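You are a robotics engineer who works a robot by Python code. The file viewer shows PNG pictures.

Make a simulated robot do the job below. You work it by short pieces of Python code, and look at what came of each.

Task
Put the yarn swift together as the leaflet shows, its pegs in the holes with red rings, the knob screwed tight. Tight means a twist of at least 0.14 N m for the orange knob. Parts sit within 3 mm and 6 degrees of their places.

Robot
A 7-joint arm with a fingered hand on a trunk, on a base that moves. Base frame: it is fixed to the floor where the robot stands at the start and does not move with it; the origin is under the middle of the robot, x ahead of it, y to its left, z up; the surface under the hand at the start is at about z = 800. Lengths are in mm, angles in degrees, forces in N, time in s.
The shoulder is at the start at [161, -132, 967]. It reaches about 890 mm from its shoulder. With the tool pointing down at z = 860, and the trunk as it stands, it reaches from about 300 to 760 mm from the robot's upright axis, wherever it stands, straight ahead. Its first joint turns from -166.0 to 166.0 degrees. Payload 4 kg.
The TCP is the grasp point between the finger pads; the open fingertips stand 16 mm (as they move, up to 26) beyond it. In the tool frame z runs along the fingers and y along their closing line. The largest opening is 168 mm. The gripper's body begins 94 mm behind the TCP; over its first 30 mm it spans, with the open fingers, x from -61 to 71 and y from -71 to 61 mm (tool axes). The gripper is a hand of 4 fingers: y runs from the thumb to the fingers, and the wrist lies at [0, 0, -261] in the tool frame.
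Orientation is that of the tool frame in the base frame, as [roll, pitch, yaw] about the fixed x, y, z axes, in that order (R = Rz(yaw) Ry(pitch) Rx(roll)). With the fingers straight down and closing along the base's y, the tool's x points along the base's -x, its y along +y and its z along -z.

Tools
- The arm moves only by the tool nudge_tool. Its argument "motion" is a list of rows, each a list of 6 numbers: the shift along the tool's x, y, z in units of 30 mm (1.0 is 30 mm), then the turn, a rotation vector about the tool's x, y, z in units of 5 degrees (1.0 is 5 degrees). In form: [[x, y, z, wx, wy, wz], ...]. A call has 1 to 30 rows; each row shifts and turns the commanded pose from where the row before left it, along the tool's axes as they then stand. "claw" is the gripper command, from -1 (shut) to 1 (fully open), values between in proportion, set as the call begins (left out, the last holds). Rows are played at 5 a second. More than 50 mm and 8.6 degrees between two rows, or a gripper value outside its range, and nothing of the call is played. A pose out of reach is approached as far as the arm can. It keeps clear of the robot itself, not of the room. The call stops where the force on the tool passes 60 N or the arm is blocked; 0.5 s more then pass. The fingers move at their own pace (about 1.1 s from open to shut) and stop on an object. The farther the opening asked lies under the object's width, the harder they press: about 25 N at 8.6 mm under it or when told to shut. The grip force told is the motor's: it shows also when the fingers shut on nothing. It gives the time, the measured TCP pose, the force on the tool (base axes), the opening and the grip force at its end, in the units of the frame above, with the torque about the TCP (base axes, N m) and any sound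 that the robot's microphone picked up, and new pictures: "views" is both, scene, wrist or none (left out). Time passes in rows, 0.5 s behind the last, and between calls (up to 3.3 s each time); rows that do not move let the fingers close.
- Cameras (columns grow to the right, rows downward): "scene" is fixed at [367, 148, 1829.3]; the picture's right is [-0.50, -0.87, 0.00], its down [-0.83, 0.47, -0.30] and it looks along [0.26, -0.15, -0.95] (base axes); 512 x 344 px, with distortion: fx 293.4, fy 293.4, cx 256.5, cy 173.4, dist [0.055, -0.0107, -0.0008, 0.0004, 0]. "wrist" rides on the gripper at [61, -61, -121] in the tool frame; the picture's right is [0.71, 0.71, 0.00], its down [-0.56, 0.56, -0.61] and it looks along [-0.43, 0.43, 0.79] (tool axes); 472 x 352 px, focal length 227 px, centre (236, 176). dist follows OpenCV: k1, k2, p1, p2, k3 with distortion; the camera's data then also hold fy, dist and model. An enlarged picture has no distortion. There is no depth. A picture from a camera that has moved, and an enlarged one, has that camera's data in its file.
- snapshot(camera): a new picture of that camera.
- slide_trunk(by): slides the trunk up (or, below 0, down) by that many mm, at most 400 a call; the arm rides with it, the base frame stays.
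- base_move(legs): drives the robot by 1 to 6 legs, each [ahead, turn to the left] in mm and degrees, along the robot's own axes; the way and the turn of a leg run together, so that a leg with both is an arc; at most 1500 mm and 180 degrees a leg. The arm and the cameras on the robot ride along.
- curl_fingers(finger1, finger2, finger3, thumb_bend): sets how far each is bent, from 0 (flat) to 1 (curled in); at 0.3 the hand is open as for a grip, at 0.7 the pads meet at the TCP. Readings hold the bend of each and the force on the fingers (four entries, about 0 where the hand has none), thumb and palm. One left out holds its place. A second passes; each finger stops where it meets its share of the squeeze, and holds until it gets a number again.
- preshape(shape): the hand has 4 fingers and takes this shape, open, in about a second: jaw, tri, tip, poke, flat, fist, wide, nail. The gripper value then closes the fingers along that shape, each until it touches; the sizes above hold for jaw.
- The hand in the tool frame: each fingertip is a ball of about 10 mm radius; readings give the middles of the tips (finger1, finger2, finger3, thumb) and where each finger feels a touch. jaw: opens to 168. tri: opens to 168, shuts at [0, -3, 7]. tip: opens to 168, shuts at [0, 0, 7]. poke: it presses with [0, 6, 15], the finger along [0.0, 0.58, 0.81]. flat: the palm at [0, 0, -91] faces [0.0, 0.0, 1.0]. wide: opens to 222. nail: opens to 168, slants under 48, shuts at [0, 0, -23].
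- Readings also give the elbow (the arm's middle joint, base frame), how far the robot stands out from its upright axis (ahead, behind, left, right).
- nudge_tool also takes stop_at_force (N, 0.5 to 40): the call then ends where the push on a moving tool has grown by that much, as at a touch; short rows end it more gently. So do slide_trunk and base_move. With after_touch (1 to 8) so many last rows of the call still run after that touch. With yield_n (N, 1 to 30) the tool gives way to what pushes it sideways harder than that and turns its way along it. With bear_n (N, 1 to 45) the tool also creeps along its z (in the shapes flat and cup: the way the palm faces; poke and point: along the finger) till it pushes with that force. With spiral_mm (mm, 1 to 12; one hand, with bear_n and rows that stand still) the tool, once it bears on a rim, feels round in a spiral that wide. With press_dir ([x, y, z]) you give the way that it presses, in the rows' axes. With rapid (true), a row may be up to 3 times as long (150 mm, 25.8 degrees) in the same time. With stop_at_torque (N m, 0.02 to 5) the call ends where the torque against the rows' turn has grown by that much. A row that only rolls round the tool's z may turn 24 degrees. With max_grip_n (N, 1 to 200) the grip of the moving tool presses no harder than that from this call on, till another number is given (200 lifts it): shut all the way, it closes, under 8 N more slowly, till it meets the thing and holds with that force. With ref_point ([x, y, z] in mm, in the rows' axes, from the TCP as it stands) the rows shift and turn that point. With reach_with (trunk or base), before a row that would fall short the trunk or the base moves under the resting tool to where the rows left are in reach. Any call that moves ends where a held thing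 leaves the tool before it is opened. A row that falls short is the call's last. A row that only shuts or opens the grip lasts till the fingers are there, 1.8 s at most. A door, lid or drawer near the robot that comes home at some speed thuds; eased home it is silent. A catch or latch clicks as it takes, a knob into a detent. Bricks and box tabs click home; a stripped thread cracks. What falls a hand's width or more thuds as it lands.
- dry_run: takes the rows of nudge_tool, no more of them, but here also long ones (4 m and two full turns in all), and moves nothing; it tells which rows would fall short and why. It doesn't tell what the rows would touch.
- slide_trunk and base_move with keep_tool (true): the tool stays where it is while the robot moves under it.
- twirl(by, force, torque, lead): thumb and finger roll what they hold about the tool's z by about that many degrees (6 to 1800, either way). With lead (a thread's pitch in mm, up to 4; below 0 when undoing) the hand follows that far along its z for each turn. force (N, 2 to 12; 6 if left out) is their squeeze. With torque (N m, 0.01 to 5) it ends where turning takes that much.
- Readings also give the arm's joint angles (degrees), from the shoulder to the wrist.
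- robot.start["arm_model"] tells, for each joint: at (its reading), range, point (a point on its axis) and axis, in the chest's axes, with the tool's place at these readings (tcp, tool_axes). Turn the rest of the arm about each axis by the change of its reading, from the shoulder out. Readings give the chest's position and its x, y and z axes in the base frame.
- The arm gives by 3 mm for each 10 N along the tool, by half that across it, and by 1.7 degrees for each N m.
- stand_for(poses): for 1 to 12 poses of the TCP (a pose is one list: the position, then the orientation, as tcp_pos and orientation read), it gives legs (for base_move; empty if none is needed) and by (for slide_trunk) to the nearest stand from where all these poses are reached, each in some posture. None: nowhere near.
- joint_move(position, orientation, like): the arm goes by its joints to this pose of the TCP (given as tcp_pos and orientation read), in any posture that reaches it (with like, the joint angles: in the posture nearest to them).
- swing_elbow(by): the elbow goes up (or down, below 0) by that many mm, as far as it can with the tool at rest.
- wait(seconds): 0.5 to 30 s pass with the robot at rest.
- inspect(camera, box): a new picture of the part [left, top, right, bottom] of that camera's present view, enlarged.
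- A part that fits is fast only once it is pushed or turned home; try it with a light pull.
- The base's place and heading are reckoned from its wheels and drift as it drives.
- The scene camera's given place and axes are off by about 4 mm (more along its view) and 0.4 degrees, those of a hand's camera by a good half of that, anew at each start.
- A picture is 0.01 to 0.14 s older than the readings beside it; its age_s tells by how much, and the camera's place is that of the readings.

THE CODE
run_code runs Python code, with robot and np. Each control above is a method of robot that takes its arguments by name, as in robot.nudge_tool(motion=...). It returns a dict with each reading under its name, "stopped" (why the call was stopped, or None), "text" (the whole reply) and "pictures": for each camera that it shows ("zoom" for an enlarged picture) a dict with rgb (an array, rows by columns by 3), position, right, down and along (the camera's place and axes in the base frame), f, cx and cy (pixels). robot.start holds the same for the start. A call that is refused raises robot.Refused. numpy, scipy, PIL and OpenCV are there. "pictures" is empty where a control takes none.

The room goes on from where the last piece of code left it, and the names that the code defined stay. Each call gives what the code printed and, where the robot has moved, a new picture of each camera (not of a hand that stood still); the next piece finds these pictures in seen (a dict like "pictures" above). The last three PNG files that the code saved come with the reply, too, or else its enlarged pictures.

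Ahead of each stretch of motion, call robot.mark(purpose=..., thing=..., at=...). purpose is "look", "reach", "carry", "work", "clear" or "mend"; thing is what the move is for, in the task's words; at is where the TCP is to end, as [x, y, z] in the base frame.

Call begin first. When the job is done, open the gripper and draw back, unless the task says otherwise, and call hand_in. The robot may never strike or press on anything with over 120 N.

Request:
begin()

```text
The code runs in /workdir/runs/start0.
clock: 0.0
tcp_pos: [419.6, -179.1, 1137.8]
orientation: [180.0, 0.0, -180.0]
ft_force: [-0.2, 0.1, 1.2]
torque: [-0.02, 0.0, -0.01]
finger_gap: 167.8
grasp_force: 0.2
shape: jaw
bend: [0.3, 0.3, 0.3, 0.3]
finger forces: [0.0, 0.0, 0.0, 0.1, 0.1, 0.0]
fingertips: [[93.0, 0.3, 7.0], [-0.1, 92.6, 6.5], [-93.3, -0.3, 6.5], [-0.4, -92.8, 7.2]]
joint angles: [52.7, -42.4, -10.5, 90.9, -0.1, 99.6, -100.3]
elbow: [152.3, -128.7, 1310.0]
trunk travel left (down, up): [-531.0, 59.0]
robot x, y, heading: [-0.2, 0.1, 0.1]
stands out: [525.0, 255.0, 268.0, 284.0]
chest position: [-0.5, 0.2, 1050.8]
chest axes: [[1.0, 0.0, 0.0004], [0.0, 1.0, -0.0005], [-0.0004, 0.0005, 1.0]]
at 0 s; pictures: scene, wrist
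```

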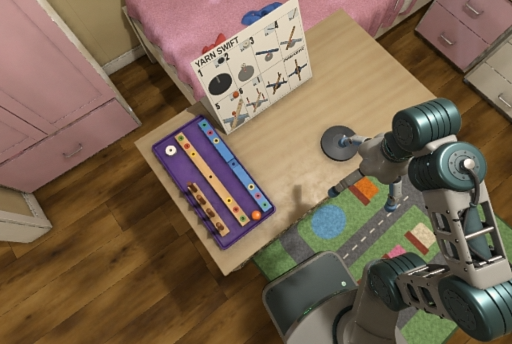

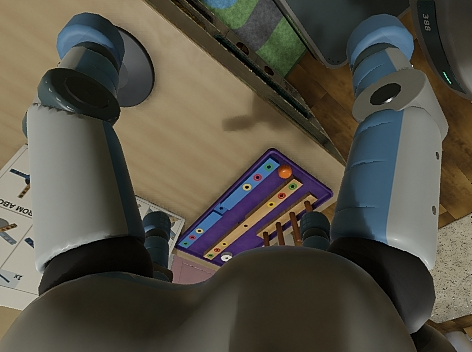

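```python
import numpy as np
from PIL import Image
print(robot.start.keys())
print(robot.start['arm_model'])
for k,v in robot.start['pictures'].items():
    print(k,{a:b for a,b in v.items() if a!='rgb'})
r=robot.inspect(camera='scene',box=[185,0,320,140])
print(r['text'])
z=r['pictures']['zoom']; print({a:b for a,b in z.items() if a!='rgb'}, z['rgb'].shape)
Image.fromarray(z['rgb']).save('leaf.png')
r=robot.inspect(camera='scene',box=[145,110,285,255])
z=r['pictures']['zoom']; print({a:b for a,b in z.items() if a!='rgb'}, z['rgb'].shape)
Image.fromarray(z['rgb']).save('tray.png')
```

```text
dict_keys(['stopped', 'text', 'clock', 'tcp_pos', 'orientation', 'ft_force', 'torque', 'finger_gap', 'grasp_force', 'shape', 'bend', 'finger forces', 'fingertips', 'joint angles', 'elbow', 'trunk travel left (down, up)', 'robot x, y, heading', 'stands out', 'chest position', 'chest axes', 'pictures', 'arm_model'])
{'at': [52.71, -42.35, -10.53, 90.94, -0.1, 99.6, -100.28], 'range': [[-164.0, 164.0], [-135.0, 135.0], [-84.0, 118.0], [2.0, 147.0], [-84.0, 84.0], [-115.0, 115.0], [-172.0, 172.0]], 'point': [[60.3, -0.5, -163.7], [160.9, -132.6, -83.8], [160.9, -132.6, -4.0], [148.6, -130.5, 260.4], [347.9, -167.0, 331.0], [420.6, -180.1, 343.5], [420.6, -180.1, 273.5]], 'axis': [[-0.0004, 0.0005, -1.0], [-0.0004, 0.0005, -1.0], [0.1798, 0.9837, 0.0005], [0.1798, 0.9837, 0.0005], [0.1636, -0.0294, -0.9861], [0.1782, 0.984, 0.0002], [-0.0005, 0.0003, -1.0]], 'slides': [False, False, False, False, False, False, False], 'tcp': [420.5, -180.1, 82.7], 'tool_axes': [[-1.0, -0.0003, 0.0005], [-0.0003, 1.0, 0.0003], [-0.0005, 0.0003, -1.0]]}
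scene {'position': array([ 367. ,  148. , 1829.3]), 'right': array([-0.4977, -0.8674,  0.    ]), 'down': array([-0.8275,  0.4748, -0.2998]), 'along': array([ 0.26  , -0.1492, -0.954 ]), 'f': 293.4, 'cx': 256.5, 'cy': 173.4, 'fy': 293.4, 'dist': array([ 0.055 , -0.0107, -0.0008,  0.0004,  0.    ]), 'model': 'radial', 'age_s': 0.072}
wrist {'position': array([ 359.4, -240. , 1258.4]), 'right': array([-0.7073,  0.7069, -0.0012]), 'down': array([0.5575, 0.5588, 0.614 ]), 'along': array([ 0.4347,  0.4336, -0.7893]), 'f': 227.4, 'cx': 236.0, 'cy': 176.0, 'age_s': 0.027}
2.52 times; it has an f, cx and cy of its own
{'position': array([ 367. ,  148. , 1829.3]), 'right': array([-0.4977, -0.8674,  0.    ]), 'down': array([-0.8275,  0.4748, -0.2998]), 'along': array([ 0.26  , -0.1492, -0.954 ]), 'f': 740.5, 'cx': 266.0, 'cy': 429.4, 'age_s': 0.072} (346, 512, 3)
{'position': array([ 367. ,  148. , 1829.3]), 'right': array([-0.4977, -0.8674,  0.    ]), 'down': array([-0.8275,  0.4748, -0.2998]), 'along': array([ 0.26  , -0.1492, -0.954 ]), 'f': 702.2, 'cx': 354.3, 'cy': 151.0, 'age_s': 0.072} (346, 512, 3)
at 0 s; pictures: leaf.png, tray.png
```

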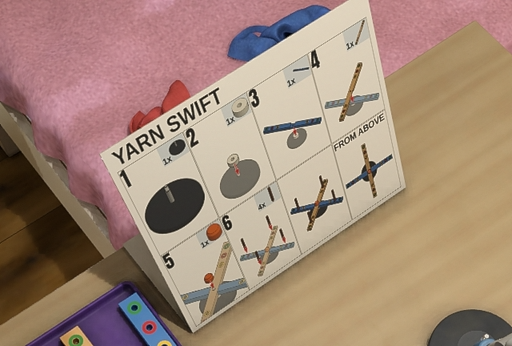

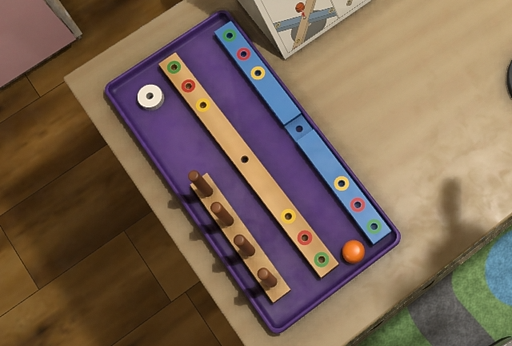

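```python
def zoom(cam,box,name=None,scale=2):
    r=robot.inspect(camera=cam,box=box)
    z=r['pictures']['zoom']
    if name:
        im=Image.fromarray(z['rgb'])
        im=im.resize((im.width*scale,im.height*scale),Image.LANCZOS)
        im.save(name)
    return z
z1=zoom('scene',[190,40,270,95],'a.png')
z2=zoom('scene',[240,15,320,70],'b.png')
z3=zoom('scene',[205,80,285,135],'c.png')
```

```text
at 0 s; pictures: a.png, b.png, c.png
```

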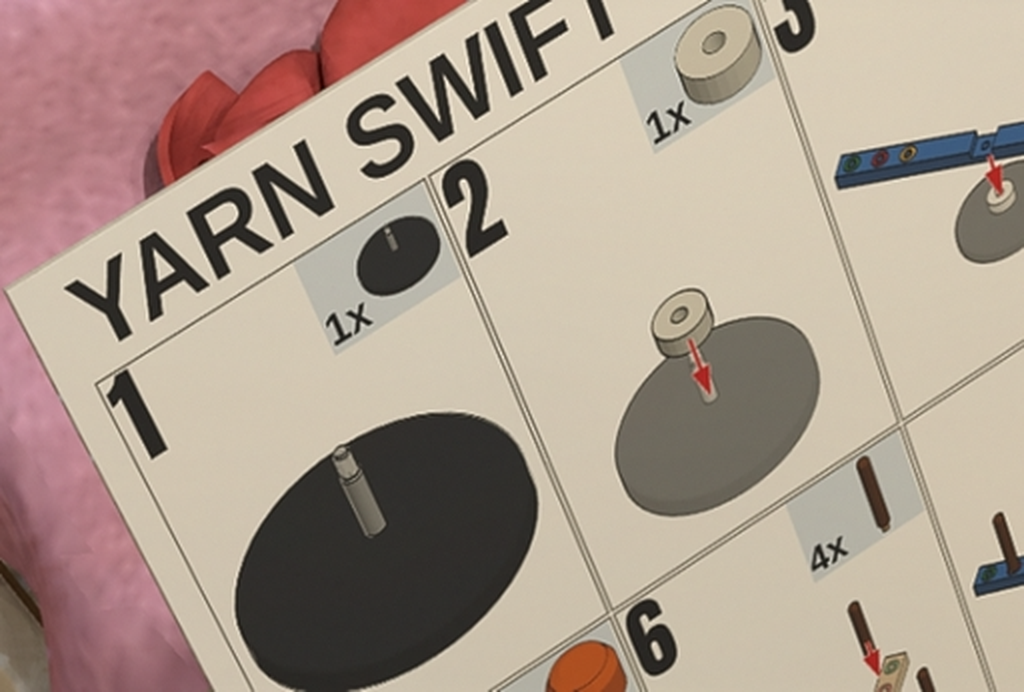

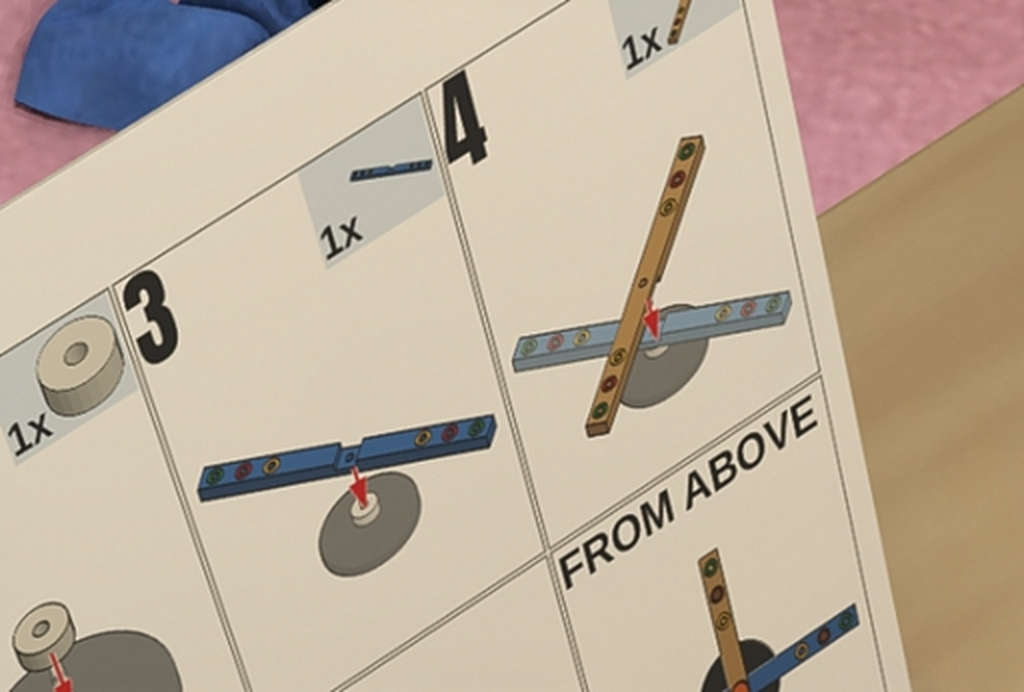

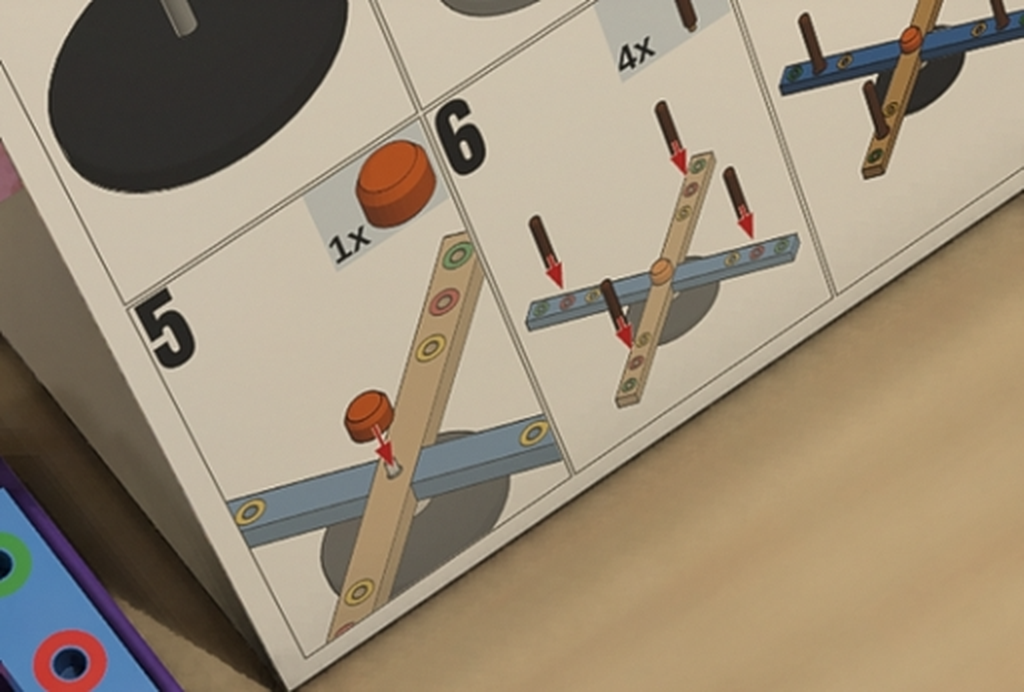

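```python
z4=zoom('scene',[245,50,325,105],'a.png')
z5=zoom('scene',[300,115,380,170],'b.png')
z6=zoom('wrist',[60,10,200,120],'c.png')
```

```text
at 0 s; pictures: a.png, b.png, c.png
```

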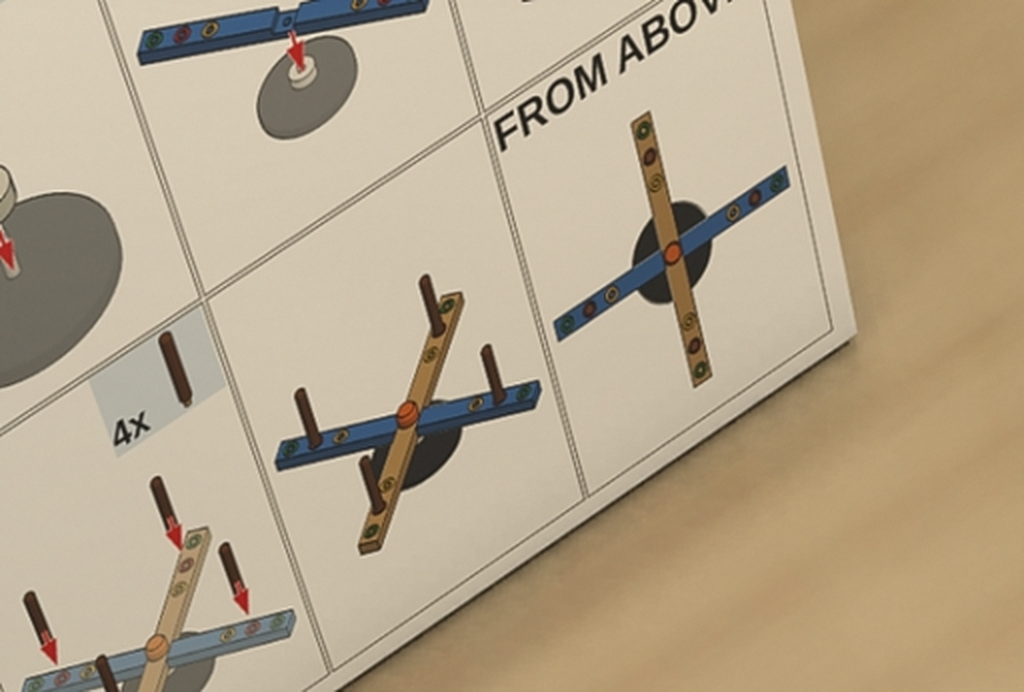

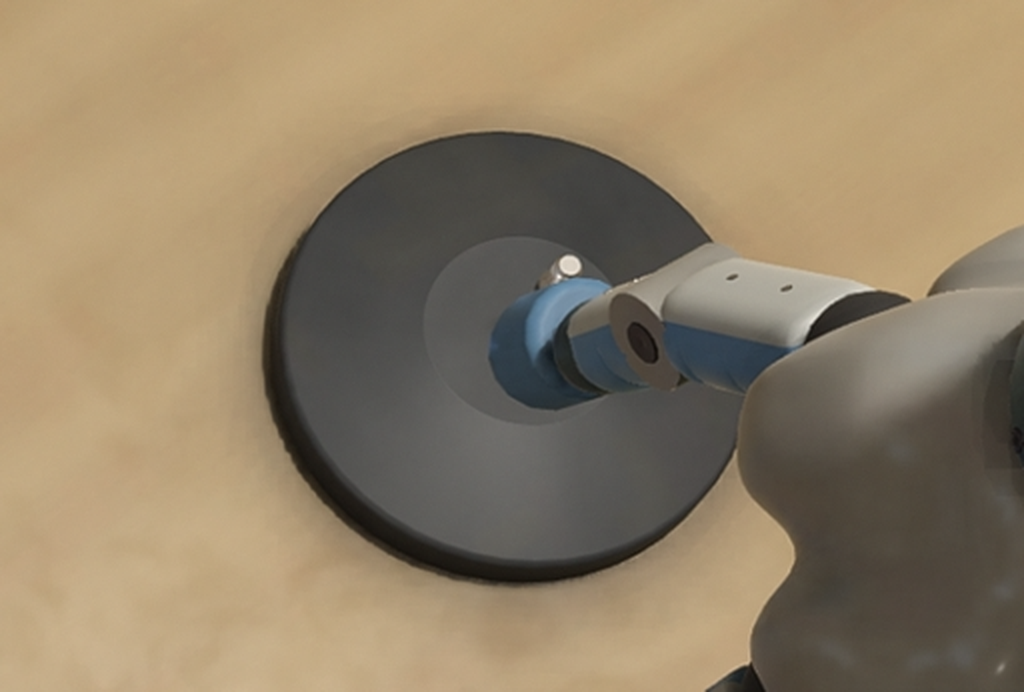

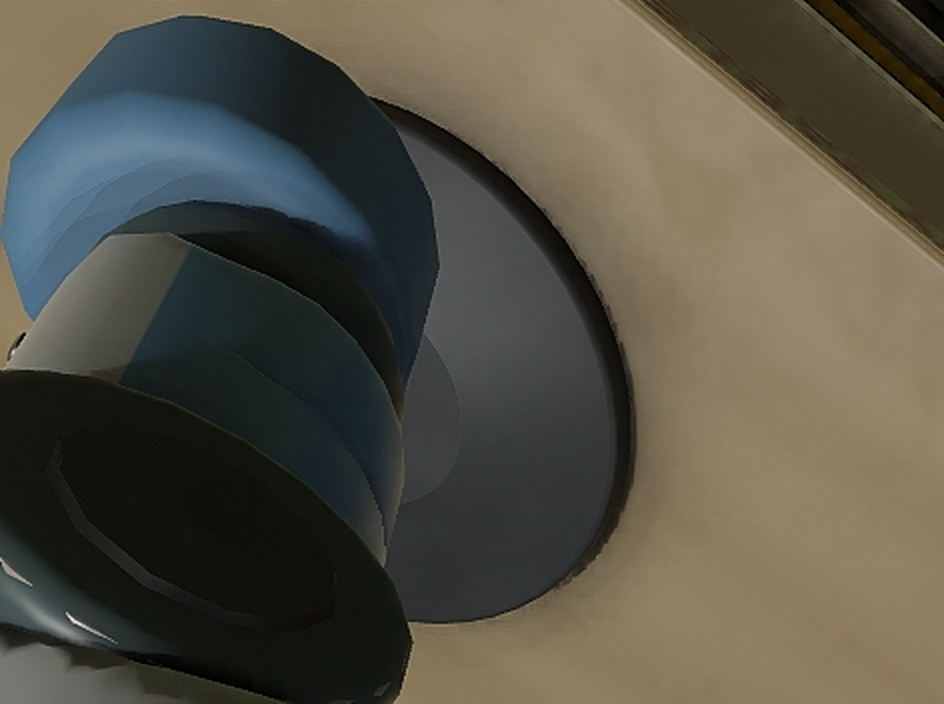

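```python
zA=zoom('scene',[150,112,235,169],'a.png')
zB=zoom('scene',[180,150,265,207],'b.png')
zC=zoom('scene',[190,188,275,245],'c.png')
for z in (zA,zB,zC): print(z['f'],z['cx'],z['cy'],z['rgb'].shape)
```

```text
1779.6 641.8 371.4 (346, 512, 3)
1773.0 460.6 142.0 (346, 512, 3)
1771.3 400.3 -86.9 (346, 512, 3)
at 0 s; pictures: a.png, b.png, c.png
```

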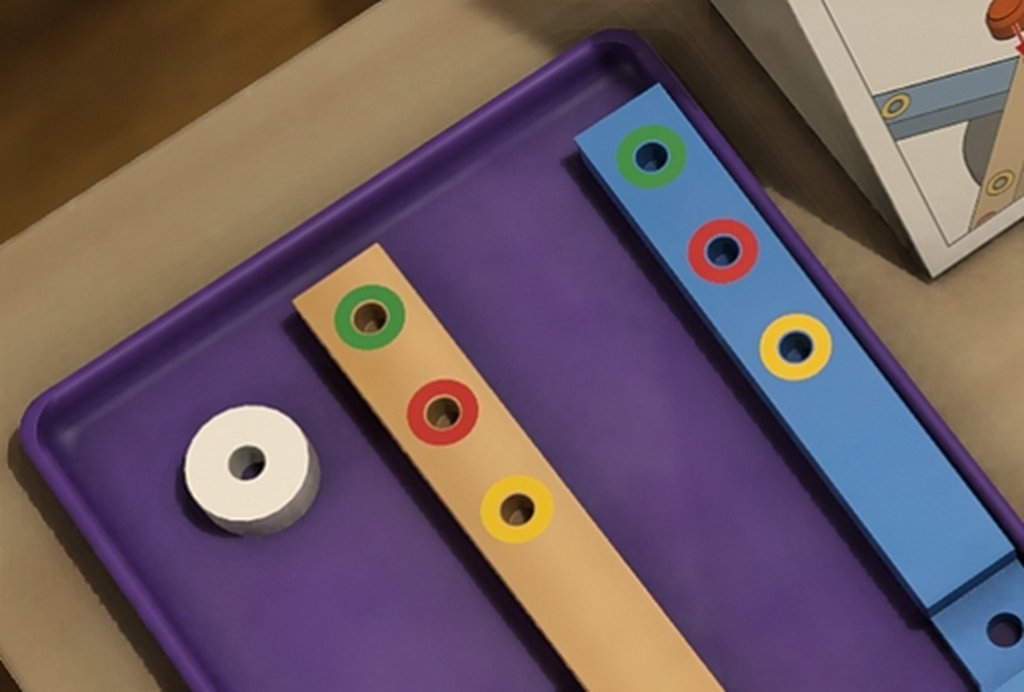

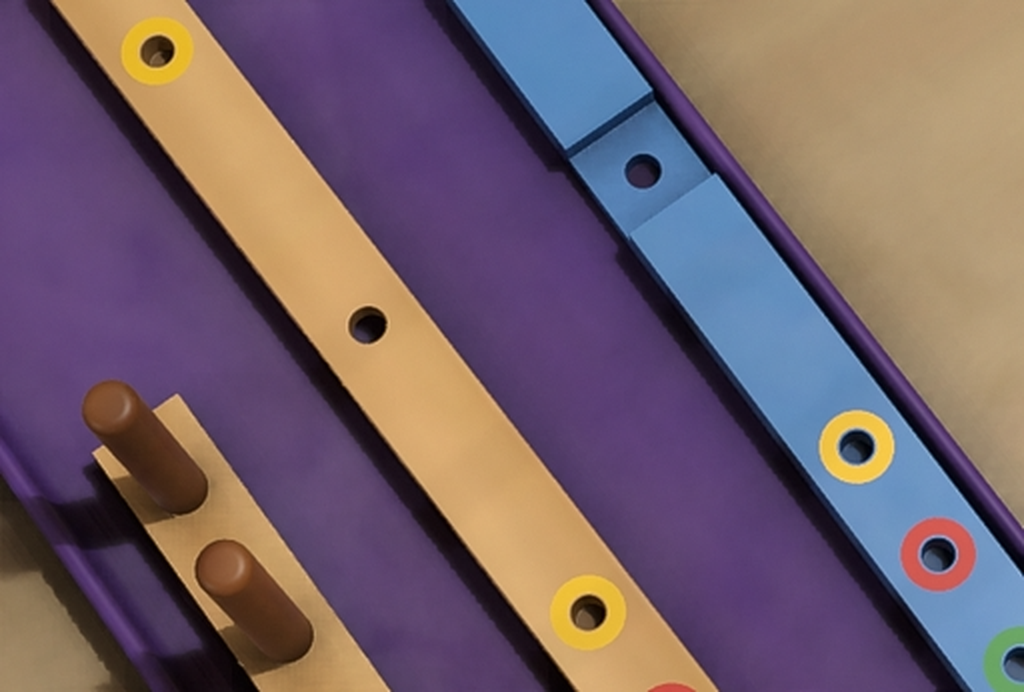

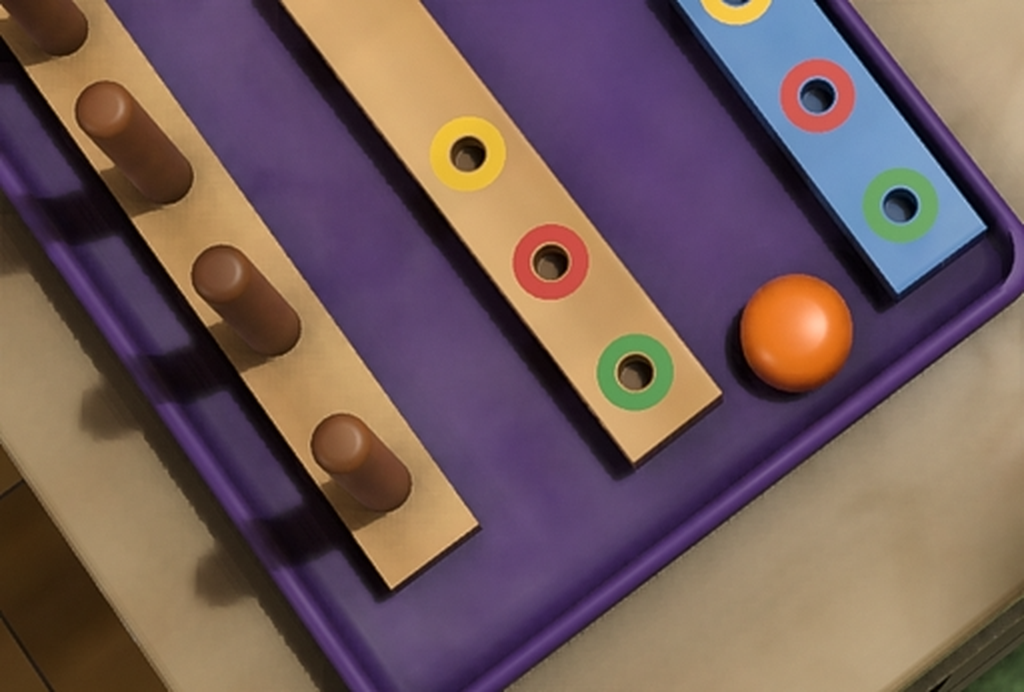

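```python
import cv2
from scipy.spatial.transform import Rotation as Rot
def ray(p,u,v):
    x=(u-p['cx'])/p['f']; y=(v-p['cy'])/p.get('fy',p['f'])
    if 'dist' in p:
        K=np.eye(3)
        xy=cv2.undistortPoints(np.array([[[x,y]]],float),K,np.array(p['dist'],float))[0,0]
        x,y=xy
    d=np.array(p['along'])+x*np.array(p['right'])+y*np.array(p['down'])
    return np.array(p['position'],float), d/np.linalg.norm(d)
def hit(p,u,v,z):
    o,d=ray(p,u,v); return o+d*(z-o[2])/d[2]
def proj(p,P):
    q=np.array(P,float)-p['position']
    x=q@p['right']/(q@p['along']); y=q@p['down']/(q@p['along'])
    if 'dist' in p:
        k1,k2,p1,p2,k3=p['dist']; r2=x*x+y*y; s=1+k1*r2+k2*r2*r2+k3*r2**3
        x,y=x*s+2*p1*x*y+p2*(r2+2*x*x), y*s+p1*(r2+2*y*y)+2*p2*x*y
    return np.array([p['cx']+p['f']*x,p['cy']+p.get('fy',p['f'])*y])
def tri(rays):
    A=np.zeros((3,3));b=np.zeros(3)
    for o,d in rays:
        M=np.eye(3)-np.outer(d,d);A+=M;b+=M@o
    P=np.linalg.solve(A,b)
    return P,[float(np.linalg.norm((np.eye(3)-np.outer(d,d))@(P-o))) for o,d in rays]
np.set_printoptions(precision=1,suppress=True)
wA=zoom('wrist',[230,145,335,223],'a.png')
wB=zoom('wrist',[172,195,277,273],'b.png')
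wC=zoom('wrist',[250,185,340,252],'c.png')
for z in (wA,wB,wC): print(z['f'],z['cx'],z['cy'],z['rgb'].shape)
```

```text
1022.0 27.0 140.0 (352, 472, 3)
1022.0 287.7 -84.7 (352, 472, 3)
1192.4 -73.4 -46.9 (352, 472, 3)
at 0 s; pictures: a.png, b.png, c.png
```

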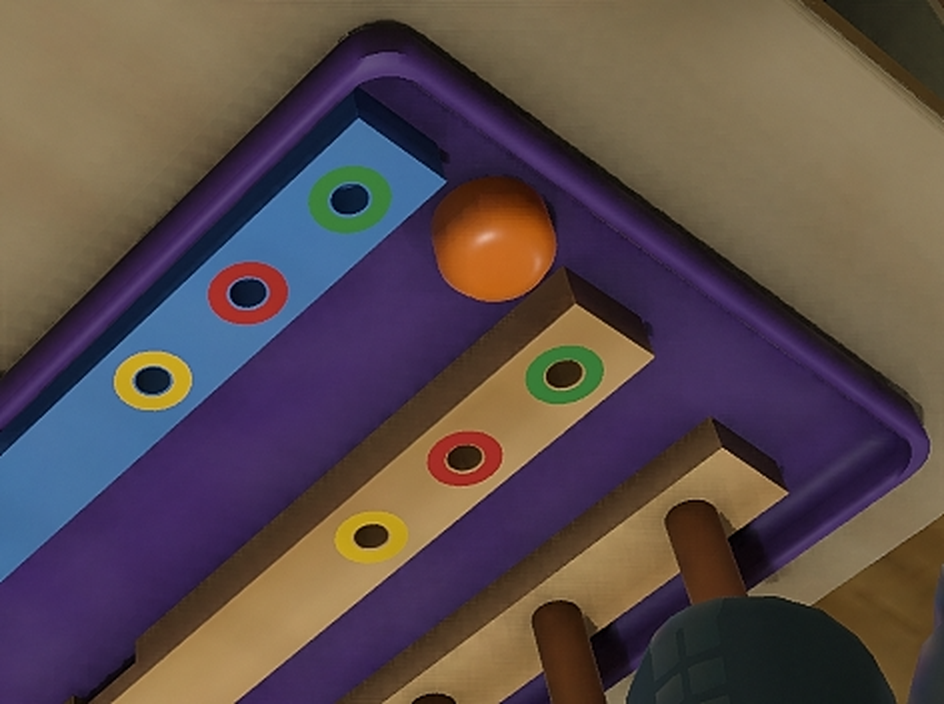

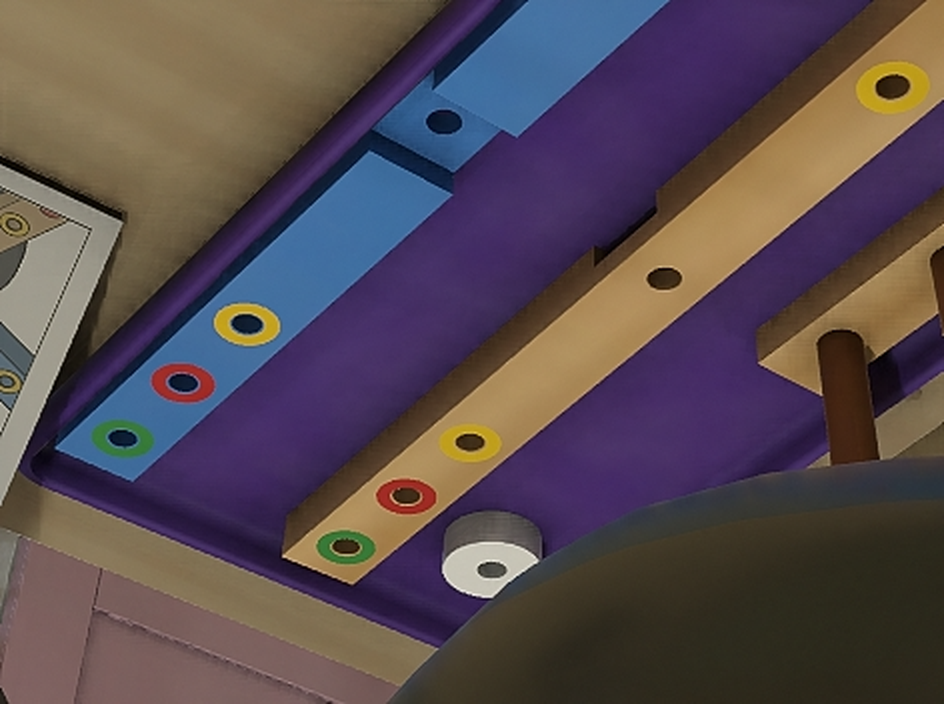

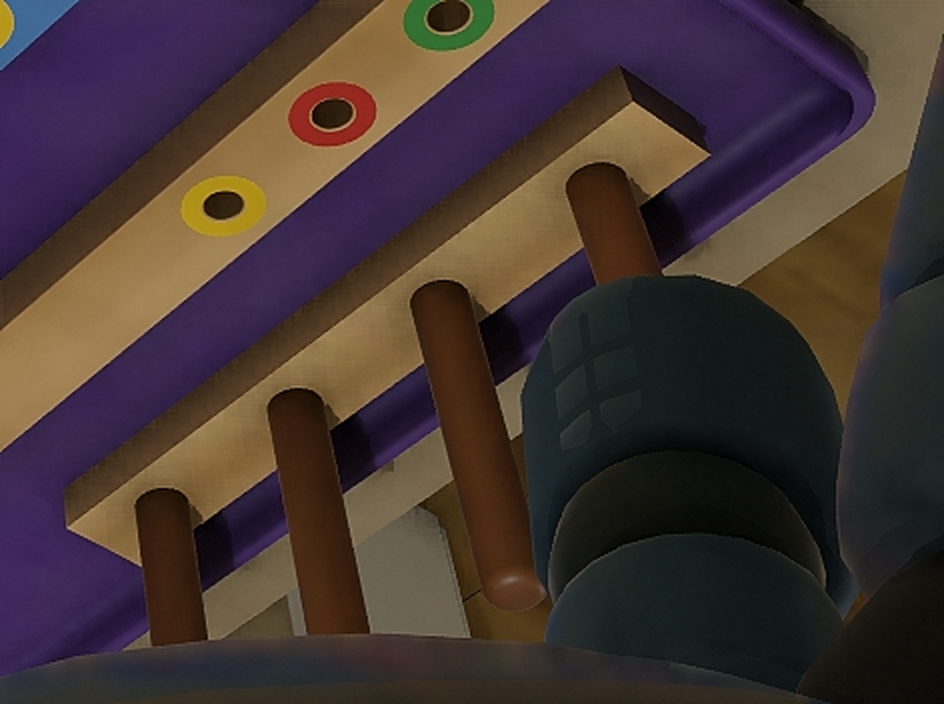

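```python
def R2(p,U,V): return ray(p,U/2,V/2)
pairs={
'bG_far':[(zA,651,156),(wB,122,438)],
'bR_far':[(zA,723,251),(wB,183,383)],
'bY_far':[(zA,795.5,346.5),(wB,247,324)],
'bC':[(zB,643,171),(wB,444,121)],
'bY_near':[(zB,856.5,447),(wA,153,380)],
'bR_near':[(zC,817.5,96),(wA,248,293)],
'bG_near':[(zC,900,205),(wA,349.5,199)],
'wG_far':[(zA,370,317),(wB,345.5,547)],
'wR_far':[(zA,443,412.5),(wB,406,496)],
'wY_far':[(zA,517,509.5),(wB,470,442)],
'wC':[(zB,368,325),(wB,664,278)],
'wY_near':[(zC,468,153.5),(wA,371,536)],
'wR_near':[(zC,550.5,262),(wA,464.5,458)],
'wG_near':[(zC,635,372),(wA,564.5,374)],
'spacer':[(zA,247,463),(wB,492,570)],
'knobtop':[(zC,797,330),(wA,497,258)],
'peg2top':[(zC,219,272),(wC,514,588)],
'wcorner1':[(zC,721,394),(wA,577,304)],
'wcorner2':[(zC,633,464),(wA,654,355)],
'bcorner1':[(zC,986,228),(wA,359,118)],
'bcorner2':[(zC,896,296),(wA,446,181)],
'rack1':[(zC,480,526),(wA,722,446)],
'rack2':[(zC,392,590),(wA,788,493)],
'rack3':[(zB,178,394),(wC,67,527)],
}
P={}
for k,l in pairs.items():
    p,e=tri([R2(*a) for a in l]); P[k]=p
    print(k,p,np.round(e,1))
```

```text
bG_far [897.5  70.1 831.8] [4.6 4.6]
bR_far [857.4  65.4 832.7] [4.5 4.5]
bY_far [817.9  60.7 832.9] [4.5 4.5]
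bC [709.3  47.7 824.8] [4.1 4.1]
bY_near [600.9  34.9 835.8] [3.4 3.4]
bR_near [561.7  30.  836.8] [3.1 3.1]
bG_near [522.8  25.3 837.3] [2.8 2.8]
wG_far [892.2 168.3 831.4] [4.1 4.1]
wR_far [852.7 162.6 831.6] [3.9 3.9]
wY_far [813.3 156.9 831.7] [3.8 3.8]
wC [705.2 140.8 832.6] [3.5 3.5]
wY_near [597.6 124.8 834. ] [3. 3.]
wR_near [558.5 119.1 834.6] [2.6 2.6]
wG_near [519.5 113.3 835.1] [2.4 2.4]
spacer [869.7 221.  827.1] [3.7 3.7]
knobtop [507.5  68.  835.9] [1.9 1.9]
peg2top [582.8 197.4 918. ] [2.6 2.6]
wcorner1 [502.2  95.3 835.6] [2.2 2.2]
wcorner2 [498.2 126.  833.9] [1.8 1.8]
bcorner1 [504.9   7.6 838.3] [2.7 2.7]
bcorner2 [501.7  39.  836.3] [2.1 2.1]
rack1 [505.1 171.1 829.9] [1.6 1.6]
rack2 [502.  200.5 829.6] [1.5 1.5]
rack3 [715.8 198.5 828.3] [3.3 3.3]
at 0 s; pictures: none, as the robot has not moved
```

```python
S=robot.start['pictures']['scene']
for n,(u,v) in dict(c1=(135,142),c2=(224,275),c3=(343,9),e=(400,158),leafL=(228,134),leafR=(313,78)).items():
    print(n,hit(S,u,v,803))
print('disc top', hit(z5,520/2,347/2,815), 'spindle top',[hit(z5,569/2,266/2,z) for z in (850,860,870,880)])
print('disc r', np.linalg.norm(hit(z5,520/2,347/2,815)-hit(z5,285/2,340/2,815)))
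print('leaf top', [hit(S,191,62,z) for z in (1000,1050,1100)])
zH=zoom('scene',[320,120,440,220],'a.png')
zT=zoom('scene',[250,240,400,344],'b.png')
wR=zoom('wrist',[195,170,275,230],'c.png')
```

```text
c1 [981.1 322.1 803. ]
c2 [396.1 254.5 803. ]
c3 [1108.4 -710.1  803. ]
e [ 435.3 -499.9  803. ]
leafL [837.8   3.4 803. ]
leafR [ 883.8 -412.1  803. ]
disc top [ 592.1 -341.8  815. ] spindle top [array([ 598.2, -351.6,  850. ]), array([ 595.8, -346.5,  860. ]), array([ 593.4, -341.4,  870. ]), array([ 591.1, -336.3,  880. ])]
disc r 69.71878556082534
leaf top [array([1038. ,   14.1, 1000. ]), array([ 997.6,   22.2, 1050. ]), array([ 957.1,   30.3, 1100. ])]
at 0 s; pictures: a.png, b.png, c.png
```

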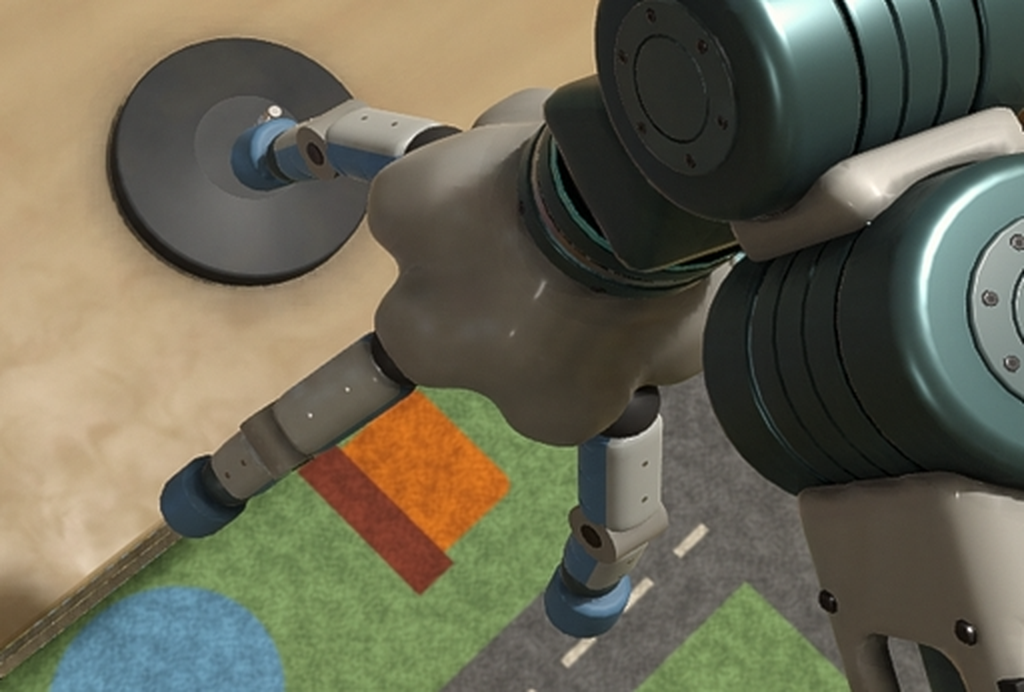

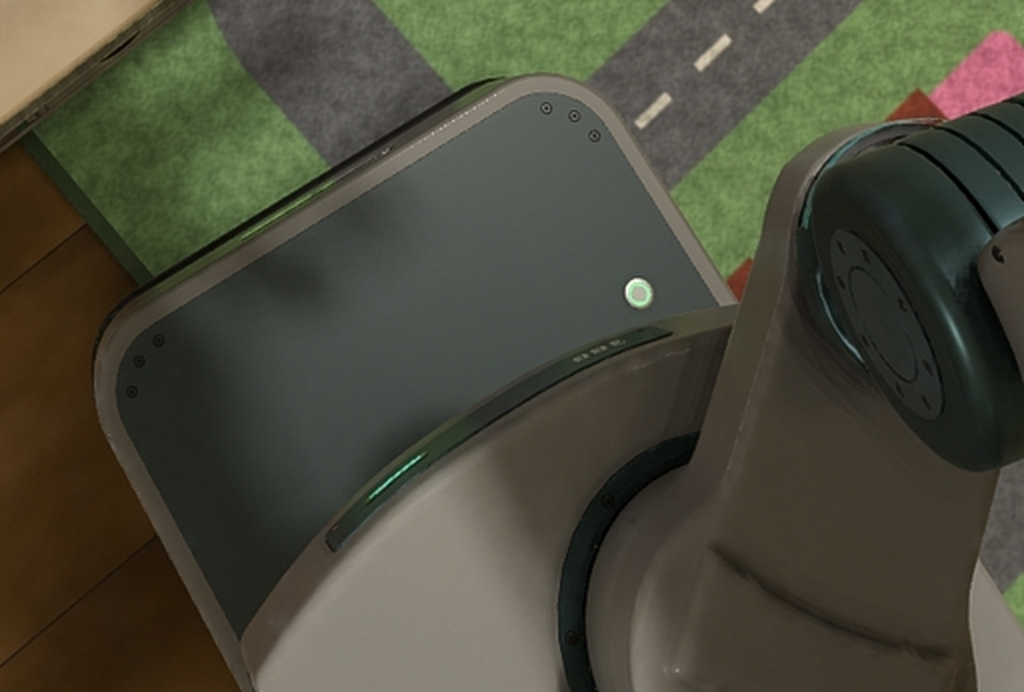

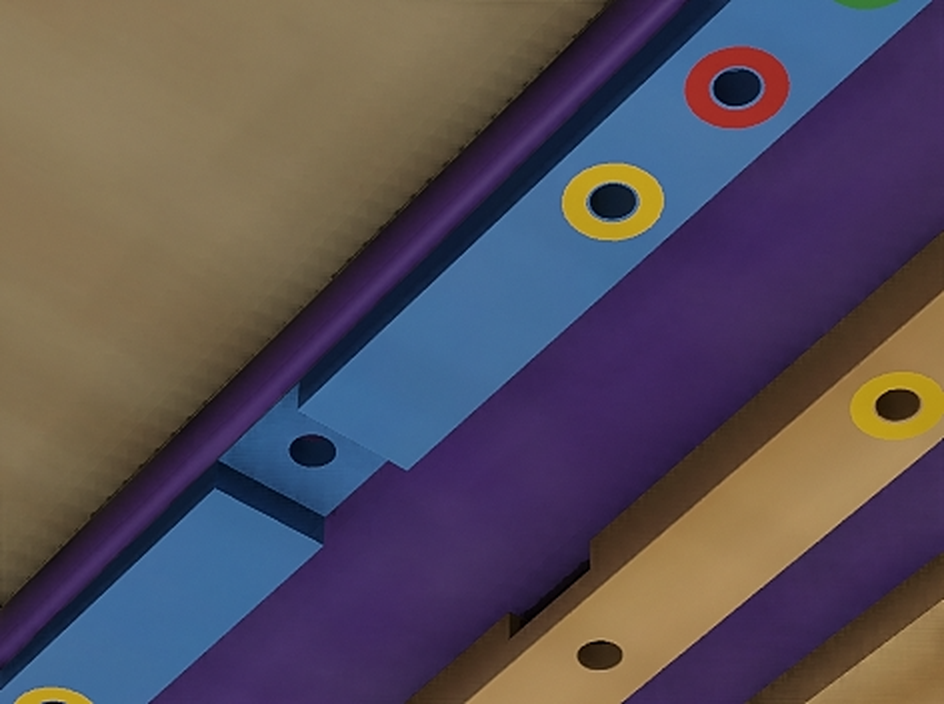

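```python
W0=robot.start['pictures']['wrist']
print('display',tri([R2(zT,598,350),ray(W0,427,22)]))
print('led',tri([R2(zT,397,477),ray(W0,443,78)]))
for z in (150,200,250,300): print('base front',z,hit(zT,320/2,185/2,z),hit(zT,100/2,340/2,z),hit(zT,520/2,78/2,z))
poses=[[870,221,825,180,0,180],[870,221,920,180,0,180],[592,-342,830,180,0,180],[592,-342,930,180,0,180],[507,68,825,180,0,180],[526,190,900,180,0,180],[742,-342,930,180,0,180],[592,-492,930,180,0,180],[442,-342,930,180,0,180],[592,-192,930,180,0,180]]
r=robot.stand_for(poses=poses); print(r['text'])
w=zoom('wrist',[200,0,472,200],'a.png')
s=zoom('scene',[180,200,340,310],'b.png')
```

```text
display (array([182. , -27.8, 863.4]), [1.5518233808902928, 1.5518233808903326])
led (array([183.5,  79.7, 854.7]), [3.7660072926952712, 3.7660072926953156])
base front 150 [256.9 -34.5 150. ] [244.5 178.2 150. ] [ 246.2 -221.2  150. ]
base front 200 [260.2 -29.1 200. ] [248.1 177.3 200. ] [ 249.7 -210.2  200. ]
base front 250 [263.4 -23.7 250. ] [251.8 176.4 250. ] [ 253.3 -199.3  250. ]
base front 300 [266.7 -18.2 300. ] [255.4 175.5 300. ] [ 256.9 -188.3  300. ]
legs: None
by: None
at 0 s; pictures: scene, wrist, a.png, b.png
```

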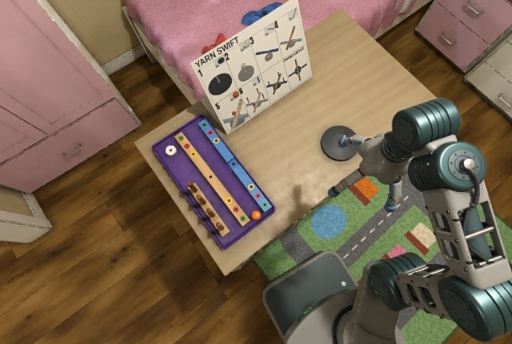

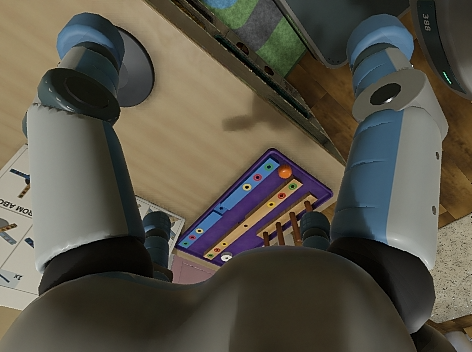

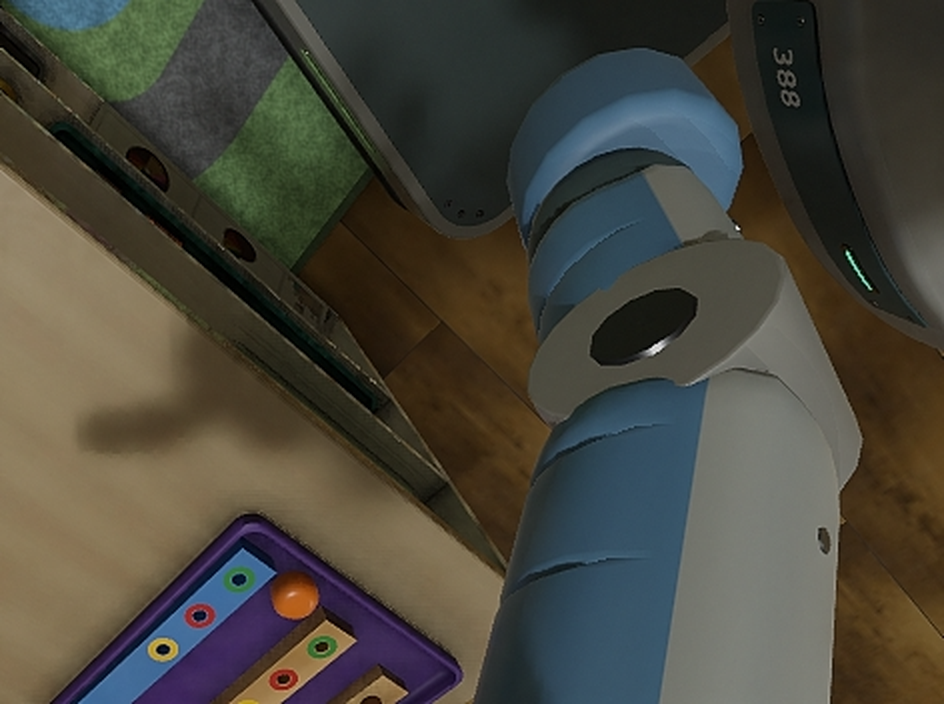

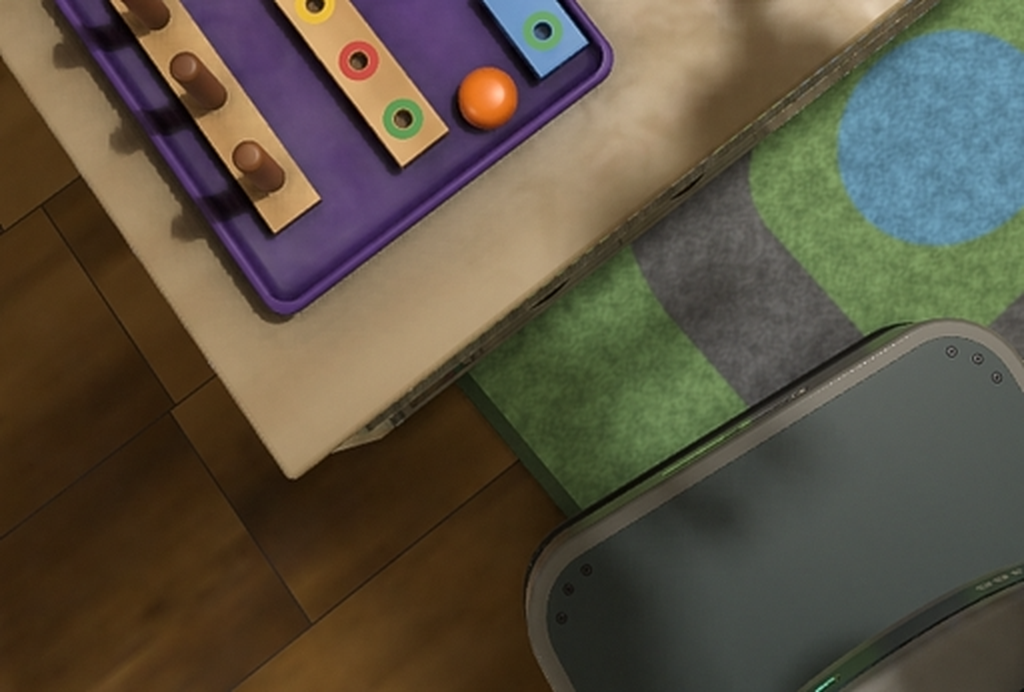

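```python
for ps in ([poses[0]],[poses[0],poses[1]],[poses[0],poses[2]],poses[:4],poses[2:6],poses[2:],[poses[0],poses[2],poses[4]]):
    r=robot.stand_for(poses=ps); print(len(ps),r['text'].replace('\n',' | '))
for n,(U,V) in dict(corner=(292,478),e1=(640,232),e2=(935,2),left=(2,52)).items(): print(n,hit(s,U/2,V/2,803))
for n,(U,V) in dict(foot=(383,437),f2=(330,455),rug=(462,375)).items(): print(n,hit(s,U/2,V/2,0))
AM=robot.start['arm_model']
q0=np.array(AM['at']); pts=np.array(AM['point']); axs=np.array(AM['axis']); axs/=np.linalg.norm(axs,axis=1)[:,None]
rng=np.array(AM['range'])
def fk(q,allpts=False):
    R=np.eye(3); t=np.zeros(3); out=[]
    for i in range(7):
        out.append(R@pts[i]+t)
        Ri=Rot.from_rotvec(axs[i]*np.radians(q[i]-q0[i])).as_matrix()
        t=t+R@(pts[i]-Ri@pts[i]); R=R@Ri
    p=R@np.array(AM['tcp'])+t; M=R@np.array(AM['tool_axes']).T
    return (p,M,out) if allpts else (p,M)
print(fk(q0))
```

```text
1 legs: [[0.0, 63.4], [670.8, 0.0], [0.0, -63.4]] | by: 0.0
2 legs: [[0.0, 58.0], [707.5, 0.0], [0.0, -58.0]] | by: 0.0
2 legs: None | by: None
4 legs: None | by: None
4 legs: [[75.0, 0.0]] | by: 0.0
8 legs: [[0.0, -45.0], [106.1, 0.0], [0.0, 45.0]] | by: 0.0
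3 legs: None | by: None
corner [392.3 252.2 803. ]
e1 [409.7  30.1 803. ]
e2 [ 435.7 -178.9  803. ]
left [670.2 286.8 803. ]
foot [401.8 243.1   0. ]
f2 [412.3 293.5   0. ]
rug [413.4 151.7   0. ]
(array([ 420.5, -180.1,   82.7]), array([[-1., -0., -0.],
       [-0.,  1.,  0.],
       [ 0.,  0., -1.]]))
at 0 s; pictures: scene, wrist
```

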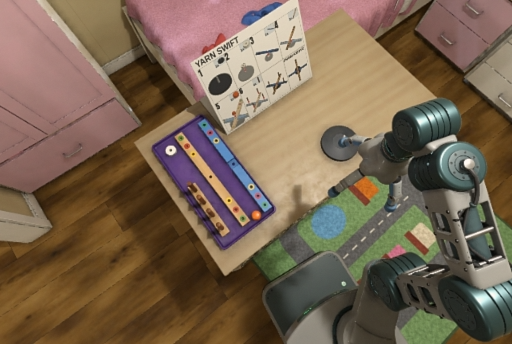

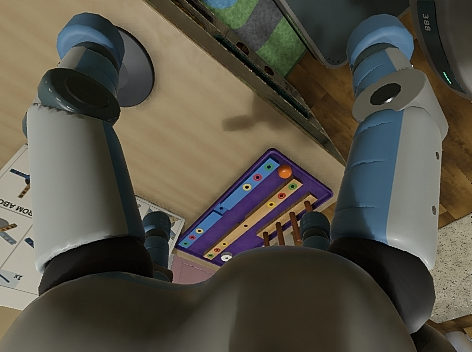

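```python
from scipy.spatial.transform import Slerp
def Rm(o): return Rot.from_euler('xyz',o,degrees=True).as_matrix()
def eul(R): return Rot.from_matrix(R).as_euler('xyz',degrees=True)
def Rdown(yaw,lean=0,az=0):
    # yaw: azimuth of tool y minus 90 (0 = start); lean: fingers tilt toward azimuth az
    R=Rot.from_euler('z',yaw,degrees=True).as_matrix()@np.diag([-1.,1,-1])
    a=np.radians(az); ax=np.array([np.sin(a),-np.cos(a),0])
    return Rot.from_rotvec(ax*np.radians(lean)).as_matrix()@R
def rows_from(p,R,way):
    out=[]
    for p2,R2_ in way:
        d=R.T@(np.array(p2)-p); w=Rot.from_matrix(R.T@R2_).as_rotvec(degrees=True)
        out.append([float(x) for x in list(d/30)+list(w/5)]); p=np.array(p2,float); R=R2_
    return out
def seg(p,R,p2,R2_,n):
    sl=Slerp([0,1],Rot.from_matrix([R,R2_]))
    return [(p+(np.array(p2)-p)*t, sl(t).as_matrix()) for t in np.linspace(0,1,n+1)[1:]]
p0=np.array(robot.start['tcp_pos']); R0=Rm(robot.start['orientation'])
print(Rdown(0,5,0)[:,2]*100)
for dist in (690,700,710,720,730):
  for lean in (0,3):
    a=np.radians(9)
    tgt=np.array([60+dist*np.cos(a),dist*np.sin(a),828])
    way=seg(p0,R0,tgt+[-60,0,100],Rdown(-40,lean,9),16)
    way+=seg(way[-1][0],way[-1][1],tgt+[0,0,30],Rdown(-40,lean,9),4)
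    way+=seg(way[-1][0],way[-1][1],tgt,Rdown(-40,lean,9),2)
    r=robot.dry_run(motion=rows_from(p0,R0,way))
    print(dist,lean,r['text'])
```

```text
[  8.7   0.  -99.6]
690 0 every row is in reach
fingertips at the last pose, as now bent (base frame): [[670.0, 167.0, 820.0], [802.0, 179.0, 820.0], [813.0, 48.0, 820.0], [682.0, 36.0, 820.0]]
690 3 every row is in reach
fingertips at the last pose, as now bent (base frame): [[671.0, 167.0, 816.0], [802.0, 178.0, 823.0], [814.0, 47.0, 823.0], [683.0, 36.0, 816.0]]
700 0 every row is in reach
fingertips at the last pose, as now bent (base frame): [[680.0, 169.0, 820.0], [811.0, 180.0, 820.0], [823.0, 49.0, 820.0], [692.0, 38.0, 820.0]]
700 3 every row is in reach
fingertips at the last pose, as now bent (base frame): [[681.0, 169.0, 816.0], [812.0, 180.0, 823.0], [823.0, 49.0, 823.0], [692.0, 38.0, 816.0]]
710 0 every row is in reach
fingertips at the last pose, as now bent (base frame): [[690.0, 171.0, 820.0], [821.0, 182.0, 820.0], [833.0, 51.0, 820.0], [702.0, 39.0, 820.0]]
710 3 every row is in reach
fingertips at the last pose, as now bent (base frame): [[691.0, 170.0, 816.0], [822.0, 181.0, 823.0], [833.0, 50.0, 823.0], [702.0, 39.0, 816.0]]
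720 0 would fall short: row 20 (row 20: the arm can't take that pose from this posture; short by 10.0 mm and 0.0 degrees; the last pose is in reach with the trunk moved by 50.0 mm; with reach_with the robot looks for a place from which the rows are in reach)
fingertips at the last pose, as now bent (base frame): [[700.0, 172.0, 820.0], [831.0, 183.0, 820.0], [843.0, 52.0, 820.0], [712.0, 41.0, 820.0]]
720 3 every row is in reach
fingertips at the last pose, as now bent (base frame): [[701.0, 172.0, 816.0], [832.0, 183.0, 823.0], [843.0, 52.0, 823.0], [712.0, 41.0, 816.0]]
730 0 would fall short: row 20 (row 20: the arm can't take that pose from this posture; short by 26.0 mm and 0.0 degrees; no clear posture reaches the last pose from here; it does with the base 100.0 mm ahead and 0.0 to the left; it does with the tool turned by [11.0, -10.0, 0.0] degrees about the base axes; with reach_with the robot looks for a place from which the rows are in reach)
fingertips at the last pose, as now bent (base frame): [[710.0, 173.0, 820.0], [841.0, 185.0, 820.0], [852.0, 54.0, 820.0], [721.0, 42.0, 820.0]]
730 3 every row is in reach
fingertips at the last pose, as now bent (base frame): [[711.0, 173.0, 816.0], [841.0, 185.0, 823.0], [853.0, 54.0, 823.0], [722.0, 42.0, 816.0]]
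at 0 s; pictures: scene, wrist
```

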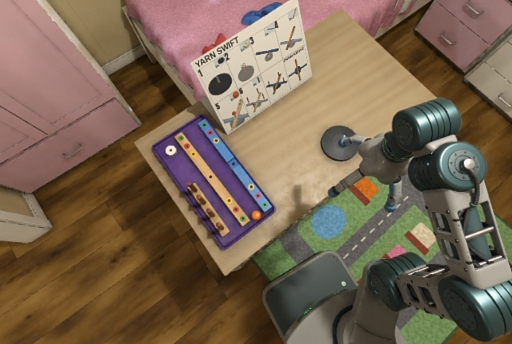

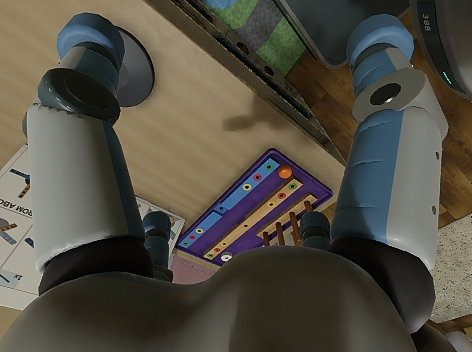

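```python
s1=zoom('scene',[215,225,300,282],'a.png')
s2=zoom('scene',[280,165,365,222],'b.png')
w1=zoom('wrist',[260,0,380,90],'c.png')
```

```text
at 0 s; pictures: a.png, b.png, c.png
```

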